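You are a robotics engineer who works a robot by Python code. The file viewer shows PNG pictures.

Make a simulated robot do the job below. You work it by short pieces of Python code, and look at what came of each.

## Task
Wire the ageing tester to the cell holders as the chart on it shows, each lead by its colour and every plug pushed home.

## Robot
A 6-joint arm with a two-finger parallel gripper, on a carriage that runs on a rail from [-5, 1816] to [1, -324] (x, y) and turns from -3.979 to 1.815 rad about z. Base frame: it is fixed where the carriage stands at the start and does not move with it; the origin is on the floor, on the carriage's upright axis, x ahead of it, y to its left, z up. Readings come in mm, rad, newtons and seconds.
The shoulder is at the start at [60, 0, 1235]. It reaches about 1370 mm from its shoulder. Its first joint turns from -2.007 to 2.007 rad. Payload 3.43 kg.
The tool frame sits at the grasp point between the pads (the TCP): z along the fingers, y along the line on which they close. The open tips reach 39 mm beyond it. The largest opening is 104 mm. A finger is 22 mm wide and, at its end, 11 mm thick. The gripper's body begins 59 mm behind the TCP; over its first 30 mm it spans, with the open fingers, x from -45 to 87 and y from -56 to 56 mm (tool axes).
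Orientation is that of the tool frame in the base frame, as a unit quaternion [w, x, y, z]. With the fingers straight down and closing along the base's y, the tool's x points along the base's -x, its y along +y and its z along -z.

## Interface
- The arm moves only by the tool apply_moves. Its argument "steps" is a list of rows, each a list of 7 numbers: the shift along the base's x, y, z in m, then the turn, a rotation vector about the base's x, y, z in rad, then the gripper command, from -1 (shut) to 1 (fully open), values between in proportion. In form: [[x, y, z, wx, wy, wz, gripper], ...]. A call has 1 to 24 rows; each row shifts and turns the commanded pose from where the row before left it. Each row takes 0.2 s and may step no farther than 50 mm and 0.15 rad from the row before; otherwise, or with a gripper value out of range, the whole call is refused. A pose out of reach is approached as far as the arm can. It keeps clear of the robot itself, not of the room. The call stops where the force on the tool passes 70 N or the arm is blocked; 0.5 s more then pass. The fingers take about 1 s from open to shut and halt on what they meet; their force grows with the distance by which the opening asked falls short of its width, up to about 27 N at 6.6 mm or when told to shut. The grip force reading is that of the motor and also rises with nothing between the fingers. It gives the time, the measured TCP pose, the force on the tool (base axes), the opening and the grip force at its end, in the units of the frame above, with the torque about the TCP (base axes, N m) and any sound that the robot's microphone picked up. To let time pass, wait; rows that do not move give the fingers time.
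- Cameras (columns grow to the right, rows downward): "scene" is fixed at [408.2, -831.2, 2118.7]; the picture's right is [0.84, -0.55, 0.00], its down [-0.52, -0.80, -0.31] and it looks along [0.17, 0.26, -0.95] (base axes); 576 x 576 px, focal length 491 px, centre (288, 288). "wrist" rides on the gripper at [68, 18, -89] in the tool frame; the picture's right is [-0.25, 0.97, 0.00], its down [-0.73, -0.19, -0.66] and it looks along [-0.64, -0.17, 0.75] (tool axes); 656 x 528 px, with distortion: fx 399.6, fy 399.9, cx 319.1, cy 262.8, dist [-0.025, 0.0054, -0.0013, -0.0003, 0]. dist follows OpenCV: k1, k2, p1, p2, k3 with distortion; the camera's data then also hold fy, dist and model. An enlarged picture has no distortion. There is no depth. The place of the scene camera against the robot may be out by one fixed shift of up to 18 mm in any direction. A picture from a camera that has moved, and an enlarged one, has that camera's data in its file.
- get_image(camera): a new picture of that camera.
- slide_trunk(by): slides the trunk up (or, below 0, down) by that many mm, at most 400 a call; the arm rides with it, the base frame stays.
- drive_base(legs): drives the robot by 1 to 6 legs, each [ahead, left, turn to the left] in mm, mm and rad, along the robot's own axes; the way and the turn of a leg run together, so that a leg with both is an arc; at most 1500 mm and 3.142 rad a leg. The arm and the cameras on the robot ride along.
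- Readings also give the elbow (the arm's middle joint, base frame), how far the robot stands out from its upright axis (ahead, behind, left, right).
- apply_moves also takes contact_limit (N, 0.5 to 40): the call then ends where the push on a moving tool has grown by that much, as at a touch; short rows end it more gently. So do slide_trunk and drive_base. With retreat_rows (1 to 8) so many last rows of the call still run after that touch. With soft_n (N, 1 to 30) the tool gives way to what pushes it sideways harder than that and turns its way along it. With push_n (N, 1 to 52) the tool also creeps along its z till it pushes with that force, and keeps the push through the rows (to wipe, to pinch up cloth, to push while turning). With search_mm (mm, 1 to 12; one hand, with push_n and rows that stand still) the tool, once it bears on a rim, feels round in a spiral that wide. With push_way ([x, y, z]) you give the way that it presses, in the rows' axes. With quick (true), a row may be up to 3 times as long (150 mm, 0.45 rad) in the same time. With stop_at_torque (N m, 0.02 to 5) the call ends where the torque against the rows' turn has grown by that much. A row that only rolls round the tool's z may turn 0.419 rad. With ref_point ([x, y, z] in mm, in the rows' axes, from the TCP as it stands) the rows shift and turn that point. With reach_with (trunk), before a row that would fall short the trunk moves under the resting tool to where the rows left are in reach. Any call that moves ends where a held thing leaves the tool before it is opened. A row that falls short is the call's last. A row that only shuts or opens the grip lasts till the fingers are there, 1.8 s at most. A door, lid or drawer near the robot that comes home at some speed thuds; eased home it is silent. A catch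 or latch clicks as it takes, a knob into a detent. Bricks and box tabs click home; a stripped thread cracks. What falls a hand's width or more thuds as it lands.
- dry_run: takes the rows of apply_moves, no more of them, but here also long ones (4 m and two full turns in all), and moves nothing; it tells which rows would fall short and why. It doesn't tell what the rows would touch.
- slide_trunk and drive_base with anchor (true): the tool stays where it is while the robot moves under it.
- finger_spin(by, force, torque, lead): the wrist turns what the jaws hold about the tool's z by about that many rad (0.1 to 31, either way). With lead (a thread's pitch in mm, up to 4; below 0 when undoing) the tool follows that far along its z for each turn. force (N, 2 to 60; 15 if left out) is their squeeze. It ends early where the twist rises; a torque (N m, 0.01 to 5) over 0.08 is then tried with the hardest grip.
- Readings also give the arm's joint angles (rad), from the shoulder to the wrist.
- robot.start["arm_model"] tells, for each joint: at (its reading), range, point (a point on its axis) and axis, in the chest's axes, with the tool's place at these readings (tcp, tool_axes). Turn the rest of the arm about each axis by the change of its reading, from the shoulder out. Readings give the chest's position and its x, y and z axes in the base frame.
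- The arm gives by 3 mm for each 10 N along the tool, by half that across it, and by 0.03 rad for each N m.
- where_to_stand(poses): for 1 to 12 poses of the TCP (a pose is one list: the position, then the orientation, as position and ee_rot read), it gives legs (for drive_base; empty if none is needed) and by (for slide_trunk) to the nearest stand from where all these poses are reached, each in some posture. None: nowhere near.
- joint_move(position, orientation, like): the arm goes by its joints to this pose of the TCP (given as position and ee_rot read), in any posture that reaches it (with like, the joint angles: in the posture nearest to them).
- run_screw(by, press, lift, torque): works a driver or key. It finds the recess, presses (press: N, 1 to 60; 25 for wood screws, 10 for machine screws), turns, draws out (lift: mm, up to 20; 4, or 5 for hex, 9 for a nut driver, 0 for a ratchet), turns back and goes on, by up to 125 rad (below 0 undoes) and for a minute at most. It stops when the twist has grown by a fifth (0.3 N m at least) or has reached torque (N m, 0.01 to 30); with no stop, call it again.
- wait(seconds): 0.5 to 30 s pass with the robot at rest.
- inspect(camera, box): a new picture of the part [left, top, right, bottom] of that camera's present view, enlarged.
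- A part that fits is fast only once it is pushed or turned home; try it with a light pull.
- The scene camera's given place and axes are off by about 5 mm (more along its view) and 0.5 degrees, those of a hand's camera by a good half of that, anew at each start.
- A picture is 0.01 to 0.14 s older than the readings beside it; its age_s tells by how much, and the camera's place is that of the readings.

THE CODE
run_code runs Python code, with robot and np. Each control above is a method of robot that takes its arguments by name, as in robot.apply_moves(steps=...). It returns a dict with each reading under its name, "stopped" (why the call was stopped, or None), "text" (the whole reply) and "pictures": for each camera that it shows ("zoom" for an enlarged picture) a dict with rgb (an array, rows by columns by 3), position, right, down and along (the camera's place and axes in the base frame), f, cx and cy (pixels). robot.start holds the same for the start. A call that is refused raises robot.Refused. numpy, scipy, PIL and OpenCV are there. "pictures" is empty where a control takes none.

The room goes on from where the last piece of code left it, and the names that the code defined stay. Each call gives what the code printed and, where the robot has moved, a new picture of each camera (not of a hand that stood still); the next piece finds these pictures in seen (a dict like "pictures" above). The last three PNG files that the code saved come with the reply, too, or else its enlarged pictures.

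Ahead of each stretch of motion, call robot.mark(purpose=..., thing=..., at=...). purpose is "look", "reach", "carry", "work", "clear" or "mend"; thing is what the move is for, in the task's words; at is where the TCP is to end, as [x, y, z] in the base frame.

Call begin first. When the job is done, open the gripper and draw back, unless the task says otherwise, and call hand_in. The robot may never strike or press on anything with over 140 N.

Request:
begin()

```text
The code runs in /workdir/runs/start0.
time: 0.0
position: [392.2, -37.6, 1353.9]
ee_rot: [-0.001, 0.053, 0.999, -0.001]
contact_force: [-0.2, 0.4, -0.5]
wrist_torque: [-0.01, 0.0, 0.0]
opening: 104.0
grip_force: 0.0
joint angles: [0.115, -0.007, 0.0, 2.56, -0.002, 0.592, -0.009]
elbow: [99.9, -2.4, 1926.2]
trunk travel left (down, up): [-850.0, 140.0]
robot x, y, heading: [1.3, -0.4, -0.003]
stands out: [457.0, 303.0, 2047.0, 554.0]
chest position: [0.7, -0.6, 1235.0]
chest axes: [[1.0, 0.0, 0.0], [0.0, 1.0, 0.0], [0.0, 0.0, 1.0]]
at 0 s; pictures: scene, wrist
```

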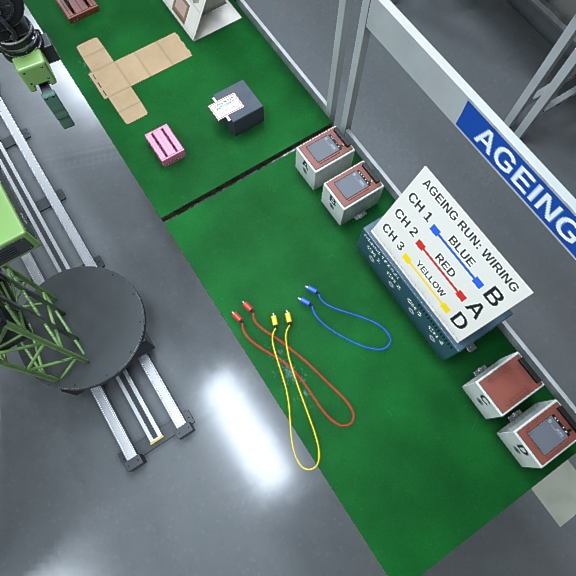

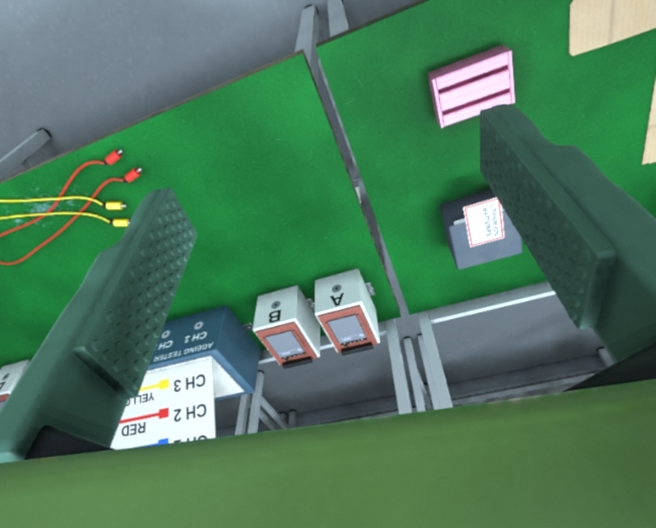

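```python
from PIL import Image
import cv2, json
s=robot.start
for k,v in s.items():
    if k!='pictures': print(k,v)
for k,v in s['pictures'].items():
    print(k,{a:b for a,b in v.items() if a!='rgb'})
def save(p,name):
    Image.fromarray(np.asarray(p['rgb']).astype(np.uint8)).save(name)
Z={}
for n,b in dict(plugs=[222,265,332,345],tester=[345,160,545,360],ab=[285,120,395,230]).items():
    r=robot.inspect(camera='scene',box=b)
    Z[n]=r['pictures']['zoom']; save(Z[n],n+'.png')
    print({a:b for a,b in Z[n].items() if a!='rgb'},Z[n]['rgb'].shape)
```

```text
stopped None
text time: 0.0
position: [392.2, -37.6, 1353.9]
ee_rot: [-0.001, 0.053, 0.999, -0.001]
contact_force: [-0.2, 0.4, -0.5]
wrist_torque: [-0.01, 0.0, 0.0]
opening: 104.0
grip_force: 0.0
joint angles: [0.115, -0.007, 0.0, 2.56, -0.002, 0.592, -0.009]
elbow: [99.9, -2.4, 1926.2]
trunk travel left (down, up): [-850.0, 140.0]
robot x, y, heading: [1.3, -0.4, -0.003]
stands out: [457.0, 303.0, 2047.0, 554.0]
chest position: [0.7, -0.6, 1235.0]
chest axes: [[1.0, 0.0, 0.0], [0.0, 1.0, 0.0], [0.0, 0.0, 1.0]]
time 0.0
position [392.2, -37.6, 1353.9]
ee_rot [-0.001, 0.053, 0.999, -0.001]
contact_force [-0.2, 0.4, -0.5]
wrist_torque [-0.01, 0.0, 0.0]
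opening 104.0
grip_force 0.0
joint angles [0.115, -0.007, 0.0, 2.56, -0.002, 0.592, -0.009]
elbow [99.9, -2.4, 1926.2]
trunk travel left (down, up) [-850.0, 140.0]
robot x, y, heading [1.3, -0.4, -0.003]
stands out [457.0, 303.0, 2047.0, 554.0]
chest position [0.7, -0.6, 1235.0]
chest axes [[1.0, 0.0, 0.0], [0.0, 1.0, 0.0], [0.0, 0.0, 1.0]]
arm_model {'at': [0.11432, -0.00646, 0.0, 2.56005, -0.00192, 0.59184, -0.00838], 'range': [[-1.95477, 1.95477], [-0.31416, 2.70526], [0.0, 0.0], [0.03491, 2.56563], [-2.86234, 2.86234], [-2.00713, 2.00713], [-3.00197, 3.00197]], 'point': [[60.0, 0.0, -100.0], [60.0, 0.0, 0.0], [58.7, 0.2, 207.0], [101.7, -4.8, 690.3], [221.1, -18.5, 593.6], [393.5, -38.3, 333.3], [393.3, -38.4, 263.3]], 'axis': [[0.0, 0.0, -1.0], [0.1141, 0.9935, 0.0], [0.0, 0.0, 0.0], [0.1141, 0.9935, 0.0], [0.5511, -0.0633, -0.832], [0.1126, 0.9936, -0.001], [-0.0038, -0.0006, -1.0]], 'slides': [False, False, False, False, False, False, False], 'tcp': [392.7, -38.4, 118.8], 'tool_axes': [[-0.9945, 0.1043, 0.0038], [0.1043, 0.9945, -0.001], [-0.0038, -0.0006, -1.0]]}
scene {'position': array([ 408.2, -831.2, 2118.7]), 'right': array([ 0.8382, -0.5454,  0.    ]), 'down': array([-0.5177, -0.7957, -0.3145]), 'along': array([ 0.1715,  0.2636, -0.9493]), 'f': 491.0, 'cx': 288.0, 'cy': 288.0, 'age_s': 0.106}
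wrist {'position': array([ 328.3,  -13.5, 1443. ]), 'right': array([ 0.3528,  0.9357, -0.0021]), 'down': array([ 0.7076, -0.2653,  0.6549]), 'along': array([ 0.6123, -0.2326, -0.7557]), 'f': 399.6, 'cx': 319.1, 'cy': 262.8, 'fy': 399.9, 'dist': array([-0.025 ,  0.0054, -0.0013, -0.0003,  0.    ]), 'model': 'radial', 'age_s': 0.031}
{'position': array([ 408.2, -831.2, 2118.7]), 'right': array([ 0.8382, -0.5454,  0.    ]), 'down': array([-0.5177, -0.7957, -0.3145]), 'along': array([ 0.1715,  0.2636, -0.9493]), 'f': 2570.8, 'cx': 345.6, 'cy': 199.0, 'age_s': 0.106} (576, 576, 3)
{'position': array([ 408.2, -831.2, 2118.7]), 'right': array([ 0.8382, -0.5454,  0.    ]), 'down': array([-0.5177, -0.7957, -0.3145]), 'along': array([ 0.1715,  0.2636, -0.9493]), 'f': 1414.0, 'cx': -164.2, 'cy': 368.6, 'age_s': 0.106} (576, 576, 3)
{'position': array([ 408.2, -831.2, 2118.7]), 'right': array([ 0.8382, -0.5454,  0.    ]), 'down': array([-0.5177, -0.7957, -0.3145]), 'along': array([ 0.1715,  0.2636, -0.9493]), 'f': 2570.8, 'cx': 15.7, 'cy': 879.7, 'age_s': 0.106} (576, 576, 3)
at 0 s; pictures: plugs.png, tester.png, ab.png
```

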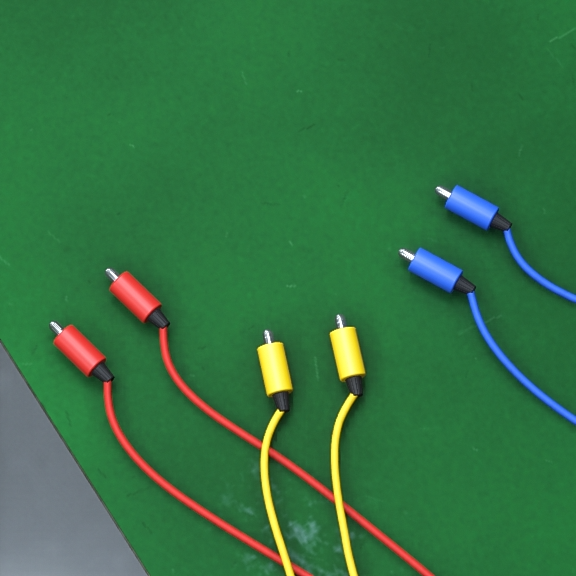

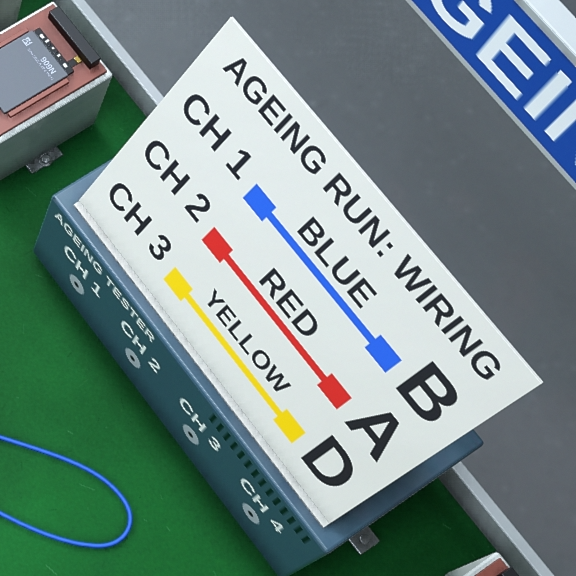

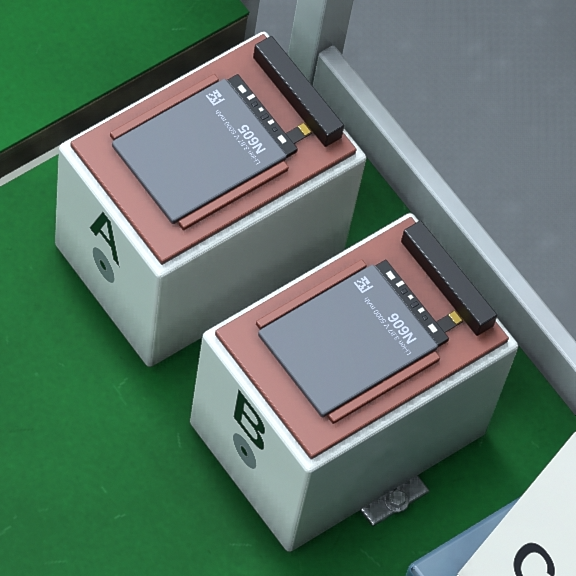

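```python
for n,b in dict(cd=[456,345,576,475]).items():
    r=robot.inspect(camera='scene',box=b)
    Z[n]=r['pictures']['zoom']; save(Z[n],n+'.png')
    print({a:b for a,b in Z[n].items() if a!='rgb'},Z[n]['rgb'].shape)
for n,b in dict(wab=[240,255,390,375],wplugs=[60,130,180,240]).items():
    r=robot.inspect(camera='wrist',box=b)
    Z[n]=r['pictures']['zoom']; save(Z[n],n+'.png')
    print({a:b for a,b in Z[n].items() if a!='rgb'},Z[n]['rgb'].shape)
```

```text
{'position': array([ 408.2, -831.2, 2118.7]), 'right': array([ 0.8382, -0.5454,  0.    ]), 'down': array([-0.5177, -0.7957, -0.3145]), 'along': array([ 0.1715,  0.2636, -0.9493]), 'f': 2175.3, 'cx': -700.1, 'cy': -252.6, 'age_s': 0.106} (576, 576, 3)
{'position': array([ 328.3,  -13.5, 1443. ]), 'right': array([ 0.3528,  0.9357, -0.0021]), 'down': array([ 0.7076, -0.2653,  0.6549]), 'along': array([ 0.6123, -0.2326, -0.7557]), 'f': 1741.7, 'cx': 345.6, 'cy': 35.3, 'age_s': 0.031} (527, 656, 3)
{'position': array([ 328.3,  -13.5, 1443. ]), 'right': array([ 0.3528,  0.9357, -0.0021]), 'down': array([ 0.7076, -0.2653,  0.6549]), 'along': array([ 0.6123, -0.2326, -0.7557]), 'f': 1896.7, 'cx': 1280.2, 'cy': 635.2, 'age_s': 0.031} (527, 656, 3)
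at 0 s; pictures: cd.png, wab.png, wplugs.png
```

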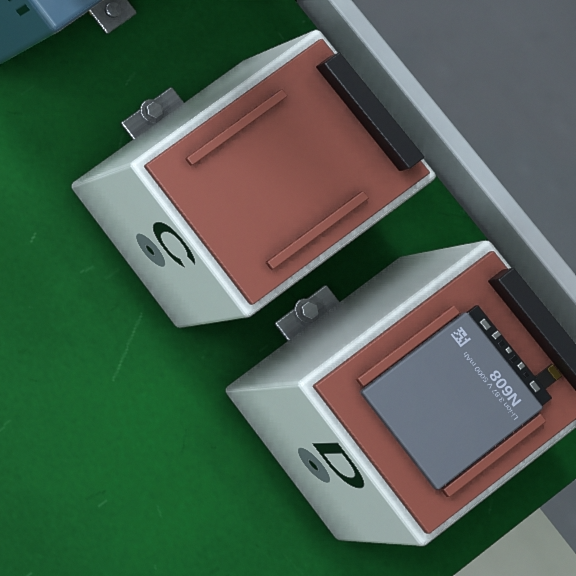

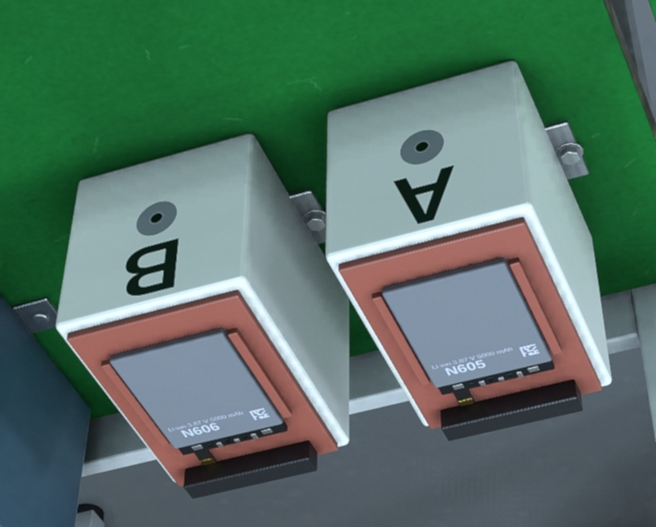

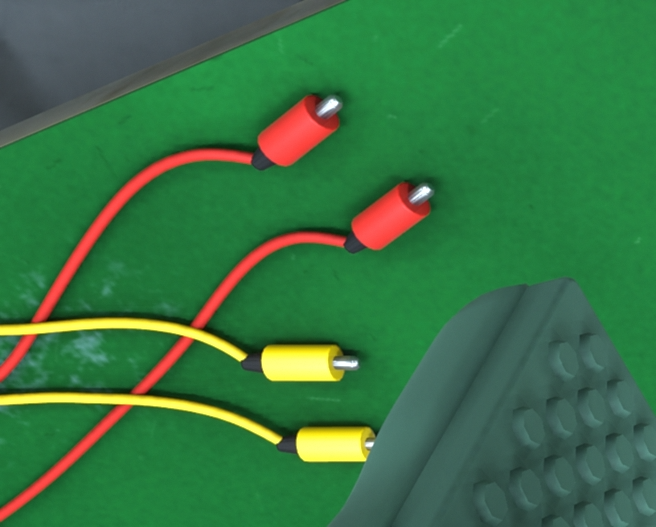

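```python
from scipy.spatial.transform import Rotation as Rot
np.set_printoptions(precision=3,suppress=True,linewidth=150)
def ray(p,u,v):
    if 'dist' in p and p.get('dist') is not None:
        K=np.array([[p['f'],0,p['cx']],[0,p.get('fy',p['f']),p['cy']],[0,0,1]])
        x,y=cv2.undistortPoints(np.array([[[u,v]]],float),K,np.array(p['dist'],float))[0,0]
    else:
        x=(u-p['cx'])/p['f']; y=(v-p['cy'])/p['f']
    d=np.array(p['right'])*x+np.array(p['down'])*y+np.array(p['along'])
    return np.array(p['position'],float), d/np.linalg.norm(d)
def tri(*rays):
    A=np.zeros((3,3));b=np.zeros(3)
    for o,d in rays:
        M=np.eye(3)-np.outer(d,d);A+=M;b+=M@o
    X=np.linalg.solve(A,b)
    return X,[round(float(np.linalg.norm(np.cross(X-o,d))),2) for o,d in rays]
def onz(r,z):
    o,d=r;return o+d*(z-o[2])/d[2]
def onx(r,x):
    o,d=r;return o+d*(x-o[0])/d[0]
def proj(p,X):
    q=np.array(X,float)-p['position']
    c=np.array([q@p['right'],q@p['down'],q@p['along']])
    if 'dist' in p and p.get('dist') is not None:
        K=np.array([[p['f'],0,p['cx']],[0,p.get('fy',p['f']),p['cy']],[0,0,1]])
        return cv2.projectPoints(c[None],np.zeros(3),np.zeros(3),K,np.array(p['dist'],float))[0][0,0]
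    return np.array([p['cx']+p['f']*c[0]/c[2],p['cy']+p['f']*c[1]/c[2]])
for n,a,b in [('r1tip',(53,324),(339,100)),('r1boot',(109,379),(256,164)),('r2tip',(109,270),(431,188)),('r2boot',(165,326),(348,247)),('y1tip',(267,331),(358,363)),('y1boot',(284,410),(243,363)),('y2boot',(358,394),(279,444))]:
    print(n,tri(ray(Z['plugs'],*a),ray(Z['wplugs'],*b)))
for n,a,b in [('A',(103,265),(422,147)),('B',(244,451),(156,218)),('Abl',(55,246),(515,61)),('Abr',(152,367),(328,112)),('Bbl',(191,425),(251,134)),('Bbr',(291,551),(79,182)),('Atl',(58,148),(530,207)),('Atr',(161,275),(328,260)),('Btl',(204,335),(246,280)),('Btr',(309,469),(58,327))]:
    print(n,tri(ray(Z['ab'],*a),ray(Z['wab'],*b)))
```

```text
r1tip (array([ 483.858, -438.208,  802.825]), [6.32, 6.32])
r1boot (array([ 492.87 , -480.941,  805.951]), [6.26, 6.26])
r2tip (array([ 524.243, -428.75 ,  803.332]), [6.29, 6.29])
r2boot (array([ 532.836, -472.052,  805.548]), [6.34, 6.34])
y1tip (array([ 576.983, -503.214,  804.118]), [6.54, 6.54])
y1boot (array([ 560.89 , -544.844,  805.363]), [6.13, 6.13])
y2boot (array([ 598.076, -558.499,  804.618]), [6.02, 6.02])
A (array([ 886.334, -191.056,  843.216]), [6.46, 6.46])
B (array([ 887.19 , -331.846,  842.4  ]), [6.66, 6.66])
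Abl (array([ 886.907, -142.11 ,  798.948]), [7.41, 7.41])
Abr (array([ 889.407, -240.753,  797.581]), [6.15, 6.15])
Bbl (array([ 888.308, -283.603,  797.833]), [7.45, 7.45])
Bbr (array([ 889.888, -381.51 ,  798.126]), [6.42, 6.42])
Atl (array([ 886.528, -142.248,  898.184]), [7.15, 7.15])
Atr (array([ 889.498, -240.16 ,  897.129]), [6.62, 6.62])
Btl (array([ 889.713, -282.24 ,  895.483]), [7.48, 7.48])
Btr (array([ 890.091, -380.216,  895.913]), [6.55, 6.55])
at 0 s; pictures: none, as the robot has not moved
```

```python
S0=s['pictures']['scene']; W0=s['pictures']['wrist']
for n,b in dict(hand=[0,20,120,140],tface=[350,220,480,360]).items():
    r=robot.inspect(camera='scene',box=b)
    Z[n]=r['pictures']['zoom']; save(Z[n],n+'.png')
r=robot.inspect(camera='wrist',box=[130,290,280,410]); Z['wt']=r['pictures']['zoom']; save(Z['wt'],'wt.png')
for n,a in dict(r1=((53,324),(109,379)),r2=((109,270),(165,326)),y1=((267,331),(284,410)),y2=((339,315),(358,394)),b1=((400,252),(473,288)),b2=((437,189),(509,226))).items():
    t=onz(ray(Z['plugs'],*a[0]),805);b=onz(ray(Z['plugs'],*a[1]),805)
    print(n,t,b,np.linalg.norm(t-b),np.degrees(np.arctan2(*(t-b)[[1,0]])))
for n,k,a in [('A','ab',(103,265)),('B','ab',(244,451)),('C','cd',(151,249)),('D','cd',(313,465)),('1','tester',(77,284)),('2','tester',(133,358)),('3','tester',(192,435)),('4','tester',(251,513))]:
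    print(n,onz(ray(Z[k],*a),843))
```

```text
r1 [ 477.558 -440.347  805.   ] [ 486.793 -482.146  805.   ] 42.80742073137365 102.45759390749419
r2 [ 517.987 -431.024  805.   ] [ 526.713 -473.641  805.   ] 43.50185720543809 101.57180893151309
y1 [ 570.521 -505.419  805.   ] [ 554.947 -546.448  805.   ] 43.886135982796084 69.21412622880976
y2 [ 607.252 -518.832  805.   ] [ 592.162 -560.383  805.   ] 44.20703736193551 70.040986408444
b1 [ 653.632 -507.299  805.   ] [ 675.151 -545.218  805.   ] 43.600396843736505 119.57568840704211
b2 [ 689.922 -488.523  805.   ] [ 710.682 -527.01   805.   ] 43.728545374806856 118.34290122932009
A [ 880.695 -195.849  843.   ]
B [ 880.821 -336.406  843.   ]
C [ 882.708 -997.583  843.   ]
D [  881.983 -1137.57    843.   ]
1 [ 881.82  -532.084  843.   ]
2 [ 881.81  -622.481  843.   ]
3 [ 882.372 -713.638  843.   ]
4 [ 882.331 -802.352  843.   ]
at 0 s; pictures: hand.png, tface.png, wt.png
```

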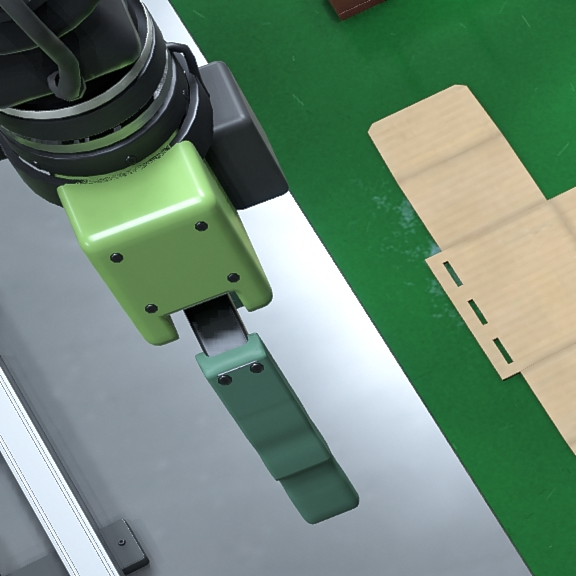

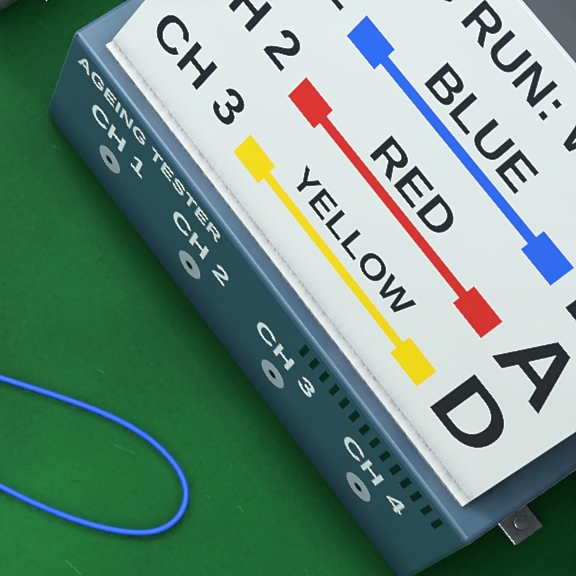

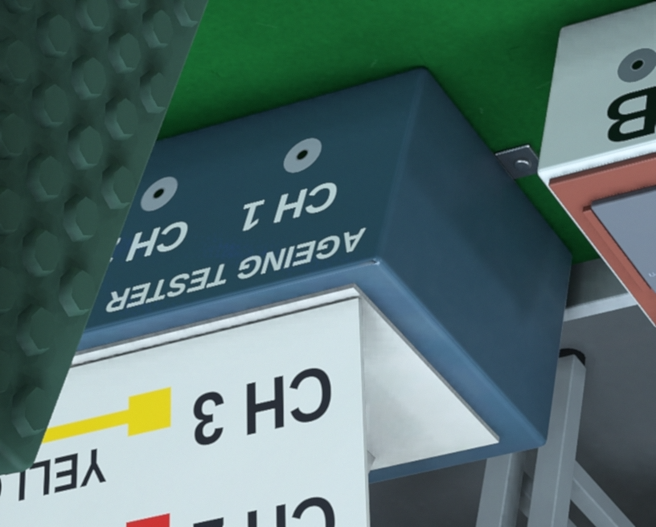

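```python
for n,a,b in [('ch1',(109,159),(302,155)),('ch2',(189,264),(159,193)),('tl',(77,35),(376,262)),('bl',(49,112),(424,68)),('chart',(107,46),(357,289))]:
    print(n,tri(ray(Z['tface'],*a),ray(Z['wt'],*b)))
print('chart top', onx(ray(Z['tester'],233,17),1000), onx(ray(Z['tester'],233,17),1020))
def Rq(q): return Rot.from_quat([q[1],q[2],q[3],q[0]])
R0=Rq(s['ee_rot']).as_matrix(); P0=np.array(s['position'])
print('cam in tool',R0.T@(W0['position']-P0),R0.T@W0['right'],R0.T@W0['down'],R0.T@W0['along'])
def ontool(p,u,v,P,R,ax,val):
    o,d=ray(p,u,v); o=R.T@(o-P); d=R.T@d
    return o+d*(val-o[ax])/d[ax]
for uv in [(168,189),(197,233),(131,398),(77,350),(112,447)]:
    print(uv,ontool(W0,*uv,P0,R0,1,-52))
for uv in [(480,112),(481,172),(577,326),(598,258)]:
    print(uv,ontool(W0,*uv,P0,R0,1,52))
cables=dict(red=[(243,324),(244,336),(256,347),(281,361),(297,376),(310,395),(325,415),(338,426),(350,424),(354,414),(349,402),(330,385),(305,358),(275,338),(256,323),(253,316)],
 yellow=[(276,333),(273,345),(281,372),(288,400),(290,430),(295,457),(308,469),(318,462),(317,443),(305,405),(295,372),(286,345),(290,330)],
 blue=[(312,310),(322,323),(345,338),(370,349),(386,347),(390,338),(380,325),(355,315),(330,306),(319,296)])
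for k,v in cables.items():
    pts=np.array([onz(ray(S0,*a),800) for a in v]); print(k,np.linalg.norm(np.diff(pts,axis=0),axis=1).sum()); print(pts[:,:2].round().tolist())
print('edge',[onz(ray(S0,*a),797) for a in [(163,220),(300,452),(385,574),(575,456)]])
```

```text
ch1 (array([ 888.264, -527.839,  842.048]), [7.01, 7.01])
ch2 (array([ 888.872, -618.165,  841.533]), [7.04, 7.04])
tl (array([ 890.903, -465.654,  925.516]), [7.1, 7.1])
bl (array([ 890.497, -464.917,  797.605]), [7.35, 7.35])
chart (array([ 902.208, -482.96 ,  928.524]), [7.97, 7.97])
chart top [1000.    -490.659 1156.35 ] [1020.    -479.15  1123.827]
cam in tool [ 66.26   17.016 -89.011] [-0.252  0.968 -0.   ] [-0.73  -0.19  -0.656] [-0.635 -0.165  0.755]
(168, 189) [ 10.116 -52.     32.701]
(197, 233) [-11.454 -52.     35.099]
(131, 398) [-10.318 -52.    -35.832]
(77, 350) [ 10.791 -52.    -36.291]
(112, 447) [-10.247 -52.    -48.313]
(480, 112) [12.531 52.    28.174]
(481, 172) [-7.038 52.    27.055]
(577, 326) [ -7.233  52.    -36.934]
(598, 258) [ 12.223  52.    -37.813]
red 826.9858972198401
[[485.0, -485.0], [470.0, -515.0], [481.0, -559.0], [518.0, -629.0], [532.0, -686.0], [533.0, -746.0], [537.0, -810.0], [550.0, -851.0], [579.0, -864.0], [602.0, -849.0], [609.0, -817.0], [592.0, -753.0], [576.0, -657.0], [538.0, -566.0], [517.0, -502.0], [520.0, -481.0]]
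yellow 759.8093950044077
[[548.0, -556.0], [523.0, -580.0], [502.0, -653.0], [477.0, -725.0], [440.0, -792.0], [415.0, -854.0], [427.0, -895.0], [457.0, -895.0], [481.0, -856.0], [508.0, -760.0], [533.0, -674.0], [553.0, -599.0], [585.0, -570.0]]
blue 500.2106284697205
[[667.0, -556.0], [670.0, -602.0], [699.0, -671.0], [738.0, -733.0], [778.0, -752.0], [802.0, -738.0], [801.0, -694.0], [759.0, -633.0], [716.0, -573.0], [707.0, -532.0]]
edge [array([451.695, -83.122, 797.   ]), array([ 432.102, -850.634,  797.   ]), array([  449.677, -1190.227,   797.   ]), array([ 1013.846, -1240.692,   797.   ])]
at 0 s; pictures: none, as the robot has not moved
```

```python
TILT=np.radians(20)
def Rtool(az,t=TILT):
    a=np.array([np.cos(az),np.sin(az),0]);up=np.array([0,0,1.])
    z=a*np.sin(t)-up*np.cos(t); x=-a*np.cos(t)-up*np.sin(t); y=np.cross(z,x)
    return np.column_stack([x,y,z])
def quat(R):
    q=Rot.from_matrix(R).as_quat(); return [float(q[3]),float(q[0]),float(q[1]),float(q[2])]
poses=[]
for y in (-191,-528,-1133):
    poses.append([865,y,873]+quat(Rtool(0)))
poses.append([800,-1133,950]+quat(Rtool(0)))
for x,y,az in [(488,-470,102),(705,-518,118),(565,-535,69)]:
    poses.append([x,y,838]+quat(Rtool(np.radians(az))))
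print(robot.where_to_stand(poses=poses))
r=robot.inspect(camera='scene',box=[235,320,365,480]); save(r['pictures']['zoom'],'cross.png')
```

```text
{'stopped': None, 'text': 'legs: None\nby: None', 'legs': None, 'by': None, 'pictures': {}}
at 0 s; pictures: scene, wrist, cross.png
```

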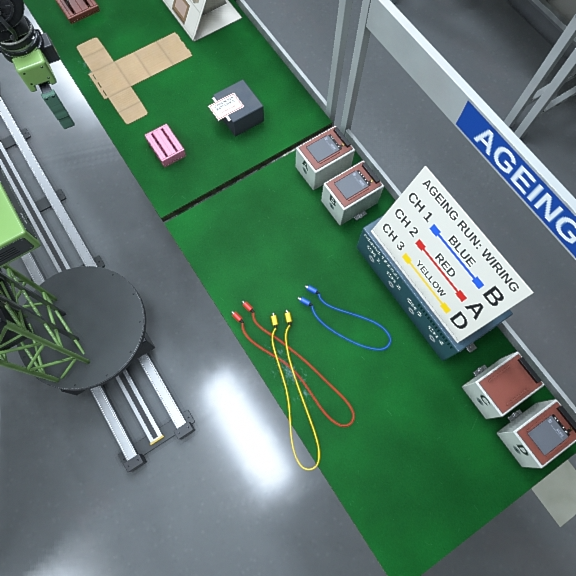

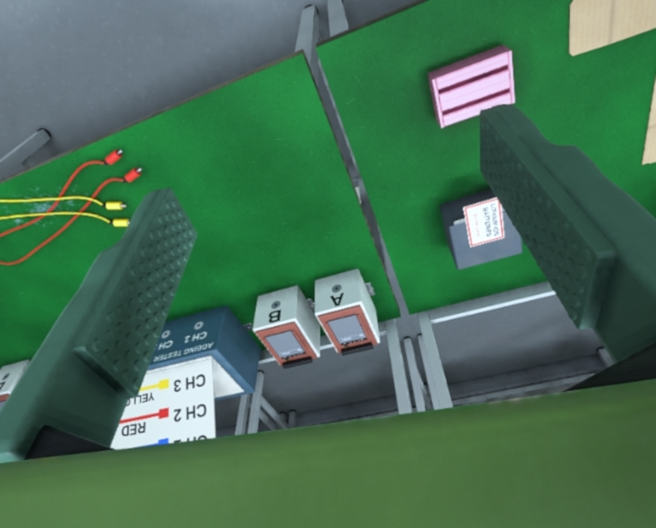

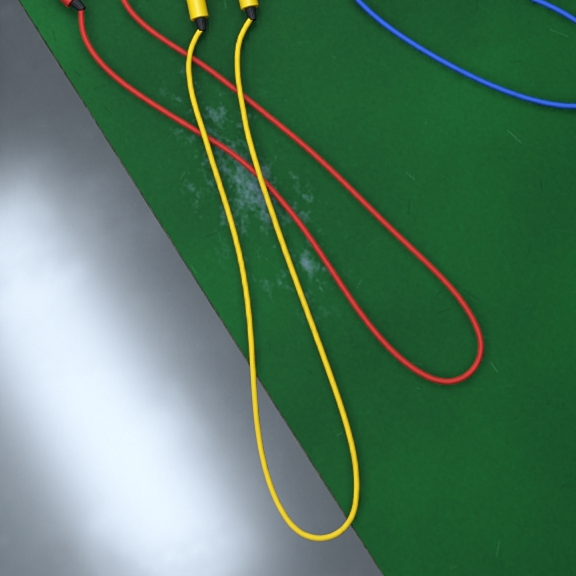

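```python
for p in poses:
    r=robot.where_to_stand(poses=[p]); print(p[:3],r['legs'],r['by'])
AM=s['arm_model']
def fk(q):
    R=np.eye(3);t=np.zeros(3);pts=[]
    for i in range(7):
        ax=np.array(AM['axis'][i],float);pt=np.array(AM['point'][i],float)
        pts.append(R@pt+t)
        if np.linalg.norm(ax)<.5: continue
        Ri=Rot.from_rotvec(ax/np.linalg.norm(ax)*(q[i]-AM['at'][i])).as_matrix()
        t=t+R@(pt-Ri@pt);R=R@Ri
    return R@np.array(AM['tcp'])+t, R@np.array(AM['tool_axes']).T, pts
from scipy.optimize import least_squares
def ik(P,R,chest,q0=None,head=0):
    Rh=Rot.from_euler('z',head).as_matrix()
    Pc=Rh.T@(np.array(P)-chest);Rc=Rh.T@R
    idx=[0,1,3,4,5,6]
    q0=np.array(AM['at'] if q0 is None else q0,float)
    def f(x):
        q=np.zeros(7);q[idx]=x;p,r,_=fk(q)
        return np.r_[p-Pc,300*Rot.from_matrix(r@Rc.T).as_rotvec()]
    lo=np.array([AM['range'][i][0] for i in idx]);hi=np.array([AM['range'][i][1] for i in idx])
    o=least_squares(f,np.clip(q0[idx],lo+1e-4,hi-1e-4),bounds=(lo,hi))
    q=np.zeros(7);q[idx]=o.x
    return q,np.linalg.norm(o.fun)
print([np.round(x) for x in fk(AM['at'])[2]])
for cz in (1235,1100,1000):
  for p in poses:
    print(cz,p[:3],*ik(p[:3],Rq(p[3:]).as_matrix(),np.array([1,-324,cz])))
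```

```text
[865, -191, 873] [] 0.0
[865, -528, 873] [[0.0, 0.0, -0.262]] 0.0
[865, -1133, 873] [[0.9, -319.9, 0.0], [0.0, 0.0, -0.524]] -100.0
[800, -1133, 950] [[0.9, -319.9, 0.0], [0.0, 0.0, -0.524]] 0.0
[488, -470, 838] [[-0.2, 77.9, 0.0], [0.0, 0.0, 0.262]] 0.0
[705, -518, 838] [[0.2, -72.1, 0.0], [0.0, 0.0, -0.262]] 0.0
[565, -535, 838] [[-0.2, 77.9, 0.0], [0.0, 0.0, 0.262]] 0.0
[array([  60.,    0., -100.]), array([60.,  0.,  0.]), array([ 59.,   0., 207.]), array([102.,  -5., 690.]), array([221., -18., 594.]), array([394., -38., 333.]), array([393., -38., 263.])]
1235 [865, -191, 873] [-0.18   1.075  0.     1.919  0.305 -0.205 -0.13 ] 4.915843699065294e-13
1235 [865, -528, 873] [ 0.272  1.081  0.     1.881 -0.533 -0.182  0.269] 1.4017724055477715e-13
1235 [865, -1133, 873] [ 0.836  1.405  0.     0.782 -2.761 -0.752  2.052] 1.2254002339547912e-11
1235 [800, -1133, 950] [ 0.882  1.241  0.     1.037 -2.71  -0.684  1.947] 7.283904184200006e-13
1235 [488, -470, 838] [ 0.457  1.149  0.     2.436 -0.902 -0.35  -1.397] 1.320224759452277e-13
1235 [705, -518, 838] [ 0.364  1.12   0.     1.938 -2.552 -0.416  0.137] 2.6153650342040795e-13
1235 [565, -535, 838] [ 0.529  1.121  0.     2.313 -0.999 -0.413 -0.786] 2.6047110343940005e-13
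1100 [865, -191, 873] [-0.18   0.885  0.     1.959  0.921 -0.077 -0.751] 2.5923636620923754e-13
1100 [865, -528, 873] [ 0.272  0.895  0.     1.921 -1.451 -0.093  1.194] 3.985198738331225e-13
1100 [865, -1133, 873] [ 0.836  1.257  0.     0.847 -2.79  -0.829  2.093] 3.8372450491217277e-13
1100 [800, -1133, 950] [ 0.882  1.109  0.     1.045 -2.763 -0.797  2.019] 1.2894222591932711e-11
1100 [488, -470, 838] [ 0.457  0.894  0.     2.509 -1.429 -0.275 -0.845] 2.868653555230262e-13
1100 [705, -518, 838] [ 0.364  0.926  0.     1.993 -2.686 -0.537  0.289] 2.166397610235873e-13
1100 [565, -535, 838] [ 0.529  0.884  0.     2.379 -1.4   -0.35  -0.355] 2.974878302317782e-13
1000 [865, -191, 873] [-0.18   0.753  0.     1.951 -0.582  0.112  0.748] 4.0321644859073187e-13
1000 [865, -528, 873] [ 0.272  0.766  0.     1.913  0.634  0.156 -0.884] 2.842272215403355e-13
1000 [865, -1133, 873] [ 0.836  1.17   0.     0.836  0.324  0.922 -1.005] 5.302319811033944e-13
1000 [800, -1133, 950] [ 0.882  1.03   0.     1.004  0.341  0.91  -1.066] 3.18902074241514e-12
1000 [488, -470, 838] [ 0.457  0.692  0.     2.513 -2.083 -0.313 -0.164] 4.387352909649225e-12
1000 [705, -518, 838] [ 0.364  0.787  0.     1.996 -2.766 -0.66   0.385] 4.227240157835639e-13
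1000 [565, -535, 838] [ 0.529  0.703  0.     2.383 -1.879 -0.362  0.155] 3.2389661990527206e-13
at 0 s; pictures: scene, wrist
```

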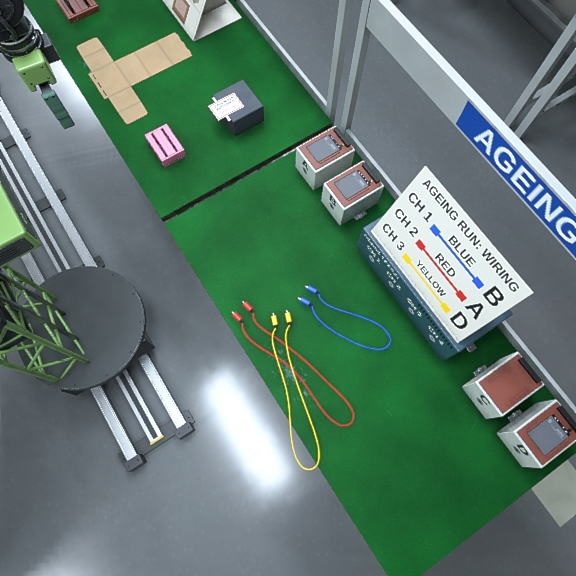

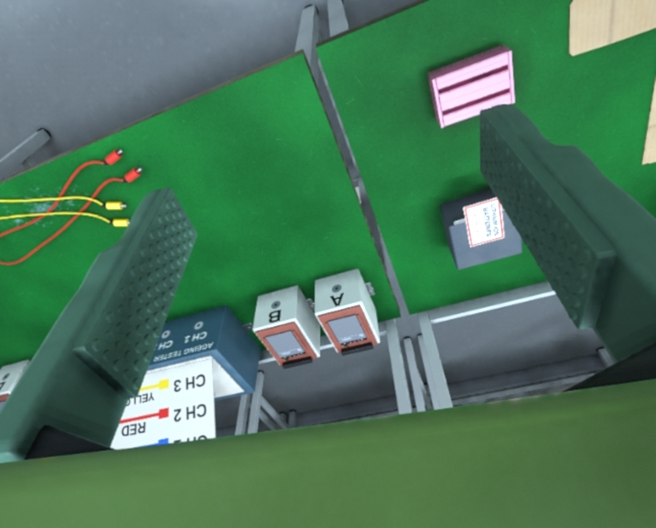

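```python
test=[('A',[865,-191,873],0),('B',[865,-332,873],0),('1',[865,-528,873],0),('2',[865,-618,873],0),('3',[865,-709,873],0),('D',[865,-1133,873],0),
('r1',[488,-470,838],102),('r2',[528,-462,838],102),('b2',[705,-518,838],118),('b1',[670,-535,838],119),('y1',[565,-535,838],69),('y2',[600,-548,838],69)]
for by in (-320,):
 for cz in (900,835,750):
  print(by,cz)
  for n,p,az in test:
    q,e=ik(p,Rtool(np.radians(az)),np.array([1,by,cz]),q0=[0.3,0.7,0,1.9,0.3 if az==0 else 0.8,0.5,-np.radians(az)-.3])
    print('  ',n,q,round(e,1), np.round(fk(q)[2][3]+[1,by,cz]))
for t in test:
    print(t[0],robot.where_to_stand(poses=[t[1]+quat(Rtool(np.radians(t[2]))),poses[2]])['text'].replace('\n',' '))
```

```text
-320 900
   A [-0.175  0.632  0.     1.913 -0.234  0.259  0.391] 0.0 [ 500. -243. 1429.]
   B [ 0.016  0.622  0.     1.939  0.025  0.232 -0.04 ] 0.0 [ 501. -327. 1434.]
   1 [ 0.277  0.649  0.     1.871  0.323  0.3   -0.571] 0.0 [ 498. -444. 1422.]
   2 [ 0.387  0.678  0.     1.799  0.373  0.362 -0.717] 0.0 [ 495. -497. 1408.]
   3 [ 0.489  0.718  0.     1.701  0.387  0.44  -0.817] 0.0 [ 493. -550. 1389.]
   D [ 0.839  1.113  0.     0.752  0.296  1.058 -0.957] 0.0 [ 488. -796. 1163.]
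   r1 [ 0.464  0.496  0.     2.471  0.622  0.477 -2.842] 0.0 [ 391. -486. 1485.]
   r2 [ 0.417  0.515  0.     2.403  0.601  0.512 -2.765] 0.0 [ 409. -474. 1478.]
   b2 [ 0.369  0.66   0.     1.964  0.314  0.811 -2.679] 0.0 [ 490. -486. 1417.]
   b1 [ 0.408  0.639  0.     2.022  0.3    0.784 -2.731] 0.0 [ 473. -498. 1426.]
   y1 [ 0.535  0.532  0.     2.344  0.839  0.47  -2.532] 0.0 [ 396. -519. 1471.]
   y2 [ 0.524  0.556  0.     2.266  0.772  0.505 -2.444] 0.0 [ 410. -522. 1462.]
-320 835
   A [-0.175  0.563  0.     1.87  -0.166  0.369  0.319] 0.0 [ 462. -249. 1394.]
   B [ 0.016  0.551  0.     1.897  0.017  0.345 -0.031] 0.0 [ 462. -327. 1399.]
   1 [ 0.277  0.582  0.     1.828  0.24   0.405 -0.483] 0.0 [ 463. -434. 1386.]
   2 [ 0.387  0.614  0.     1.757  0.293  0.463 -0.63 ] 0.0 [ 464. -484. 1372.]
   3 [ 0.489  0.658  0.     1.659  0.32   0.537 -0.741] 0.0 [ 466. -535. 1353.]
   D [ 0.839  1.087  0.     0.671  0.281  1.16  -0.923] 0.0 [ 484. -790. 1115.]
   r1 [ 0.464  0.38   0.     2.425  0.481  0.615 -2.679] 0.0 [ 328. -454. 1459.]
   r2 [ 0.417  0.407  0.     2.359  0.48   0.643 -2.622] 0.0 [ 349. -448. 1450.]
   b2 [ 0.369  0.585  0.     1.929  0.286  0.917 -2.636] 0.0 [ 452. -472. 1385.]
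   b1 [ 0.408  0.561  0.     1.986  0.271  0.894 -2.688] 0.0 [ 434. -481. 1395.]
   y1 [ 0.535  0.43   0.     2.302  0.668  0.576 -2.335] 0.0 [ 345. -488. 1443.]
   y2 [ 0.524  0.461  0.     2.226  0.632  0.609 -2.279] 0.0 [ 363. -494. 1432.]
-320 750
   A [-0.175  0.485  0.     1.795 -0.12   0.521  0.268] 0.0 [ 418. -257. 1339.]
   B [ 0.016  0.472  0.     1.821  0.012  0.5   -0.026] 0.0 [ 416. -326. 1344.]
   1 [ 0.277  0.506  0.     1.753  0.179  0.553 -0.415] 0.0 [ 422. -423. 1331.]
   2 [ 0.387  0.542  0.     1.682  0.229  0.605 -0.556] 0.0 [ 427. -469. 1317.]
   3 [ 0.489  0.59   0.     1.584  0.261  0.673 -0.67 ] 0.0 [ 434. -519. 1297.]
   D [ 0.839  1.089  0.     0.481  0.264  1.34  -0.87 ] 0.0 [ 484. -791. 1028.]
   r1 [ 0.464  0.248  0.     2.343  0.378  0.81  -2.542] 0.0 [ 253. -416. 1407.]
   r2 [ 0.417  0.283  0.     2.28   0.386  0.827 -2.496] 0.0 [ 278. -416. 1400.]
   b2 [ 0.369  0.499  0.     1.862  0.259  1.064 -2.587] 0.0 [ 407. -454. 1334.]
   b1 [ 0.408  0.471  0.     1.919  0.243  1.046 -2.639] 0.0 [ 386. -461. 1344.]
   y1 [ 0.535  0.313  0.     2.226  0.526  0.736 -2.157] 0.0 [ 282. -451. 1392.]
   y2 [ 0.524  0.352  0.     2.153  0.511  0.762 -2.124] 0.0 [ 305. -461. 1382.]
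A legs: [[0.9, -319.9, 0.0], [0.0, 0.0, -1.047]] by: 0.0
B legs: None by: None
1 legs: [[0.9, -319.9, 0.0], [0.0, 0.0, -0.524]] by: 0.0
2 legs: [[0.9, -319.9, 0.0], [0.0, 0.0, -0.524]] by: 0.0
3 legs: [[0.9, -319.9, 0.0], [0.0, 0.0, -0.524]] by: 0.0
D legs: [[0.9, -319.9, 0.0], [0.0, 0.0, -0.524]] by: -100.0
r1 legs: [[0.9, -319.9, 0.0], [0.0, 0.0, -0.524]] by: 0.0
r2 legs: [[0.9, -319.9, 0.0], [0.0, 0.0, -0.524]] by: 0.0
b2 legs: [[0.9, -319.9, 0.0], [0.0, 0.0, -0.524]] by: 0.0
b1 legs: [[0.9, -319.9, 0.0], [0.0, 0.0, -0.524]] by: 0.0
y1 legs: [[0.9, -319.9, 0.0], [0.0, 0.0, -0.524]] by: 0.0
y2 legs: [[0.9, -319.9, 0.0], [0.0, 0.0, -0.524]] by: 0.0
at 0 s; pictures: scene, wrist
```

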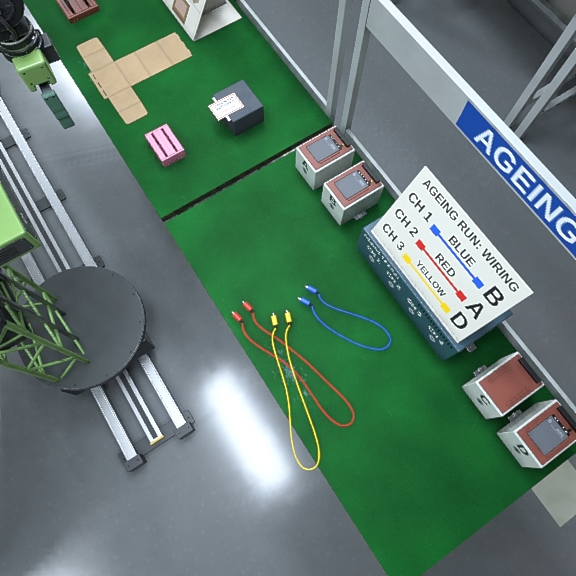

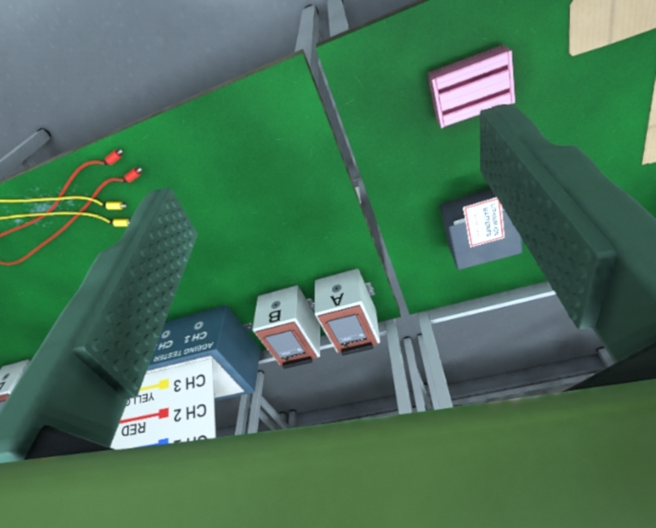

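```python
LOG=[]
def brief(r):
    print({k:r.get(k) for k in ('stopped','time','position','ee_rot','contact_force','wrist_torque','opening','grip_force','joint angles')})
    extra=[l for l in r['text'].split('\n') if not any(l.startswith(k) for k in ('time','position','ee_rot','contact_force','wrist_torque','opening','grip_force','joint angles','elbow','trunk travel','robot x','stands out','chest'))]
    if extra: print(extra)
robot.mark(purpose='reach',thing='blue lead, first plug',at=[392,-358,954])
r=robot.drive_base(legs=[[0,-320,0]]); print(r['text'])
W1=robot.get_image(camera='wrist')['pictures']['wrist']; save(W1,'w1.png')
if r['stopped'] is None:
    r=robot.slide_trunk(by=-400); print(r['text'])
last=r
```

```text
time: 2.5
position: [394.0, -358.2, 1353.4]
ee_rot: [-0.001, 0.053, 0.999, 0.0]
contact_force: [0.0, -0.6, -1.4]
wrist_torque: [0.04, 0.03, 0.01]
opening: 104.0
grip_force: 0.1
joint angles: [0.113, -0.007, 0.0, 2.56, -0.002, 0.592, -0.009]
elbow: [101.6, -322.8, 1924.3]
trunk travel left (down, up): [-850.0, 140.0]
robot x, y, heading: [4.9, -317.9, -0.002]
stands out: [457.0, 303.0, 2365.0, 247.0]
chest position: [2.2, -319.6, 1235.0]
chest axes: [[1.0, -0.0018, 0.0], [0.0018, 1.0, 0.0001], [0.0, -0.0001, 1.0]]
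time: 7.8
position: [394.0, -358.6, 954.8]
ee_rot: [-0.001, 0.053, 0.999, -0.001]
contact_force: [0.3, -0.1, -0.8]
wrist_torque: [0.02, -0.01, 0.01]
opening: 104.0
grip_force: 0.0
joint angles: [0.113, -0.003, 0.0, 2.562, -0.002, 0.586, -0.009]
elbow: [103.9, -320.6, 1527.6]
trunk travel left (down, up): [-450.0, 540.0]
robot x, y, heading: [4.9, -318.4, -0.002]
stands out: [457.0, 303.0, 2366.0, 247.0]
chest position: [0.5, -319.3, 836.7]
chest axes: [[1.0, -0.0018, 0.0001], [0.0018, 1.0, 0.0], [-0.0001, 0.0, 1.0]]
at 8 s; pictures: scene, wrist, w1.png
```

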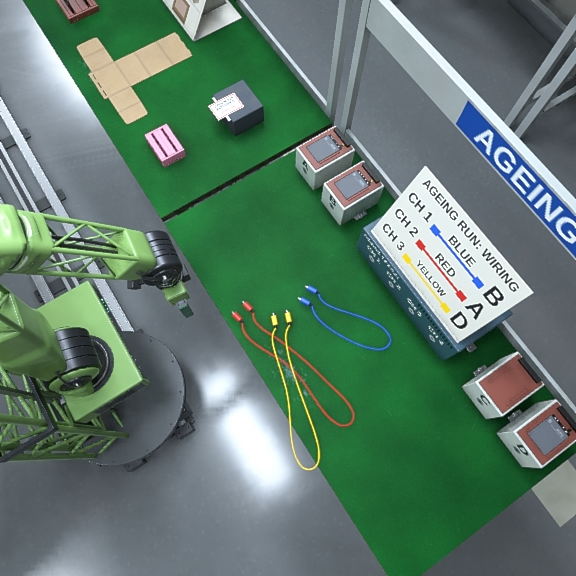

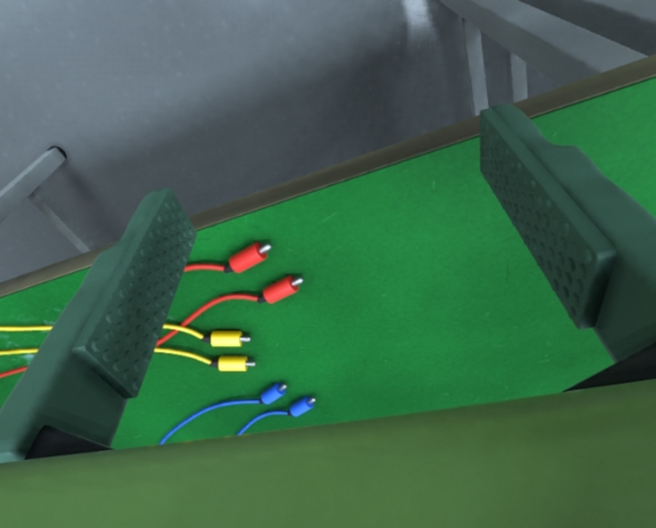

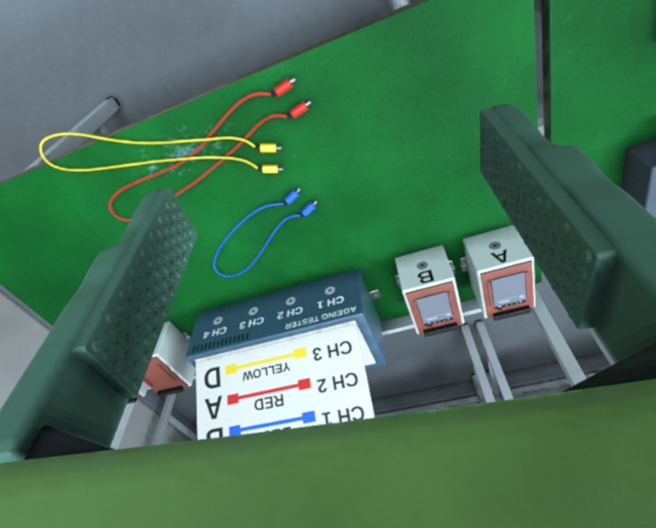

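```python
W2=seen['wrist']
def zoom(name,box,cam='wrist'):
    p=robot.inspect(camera=cam,box=box)['pictures']['zoom']; Z[name]=p; save(p,name+'.png'); return p
zoom('w2a',[200,230,320,326]); zoom('w2b',[200,320,330,424])
def up(p,box,name,k=6):
    im=Image.fromarray(np.asarray(p['rgb']).astype(np.uint8)).crop(box); im=im.resize((im.width*k,im.height*k),Image.BICUBIC); im.save(name)
up(W1,(240,70,330,225),'w1up.png',5)
```

```text
at 8 s; pictures: w2a.png, w2b.png, w1up.png
```

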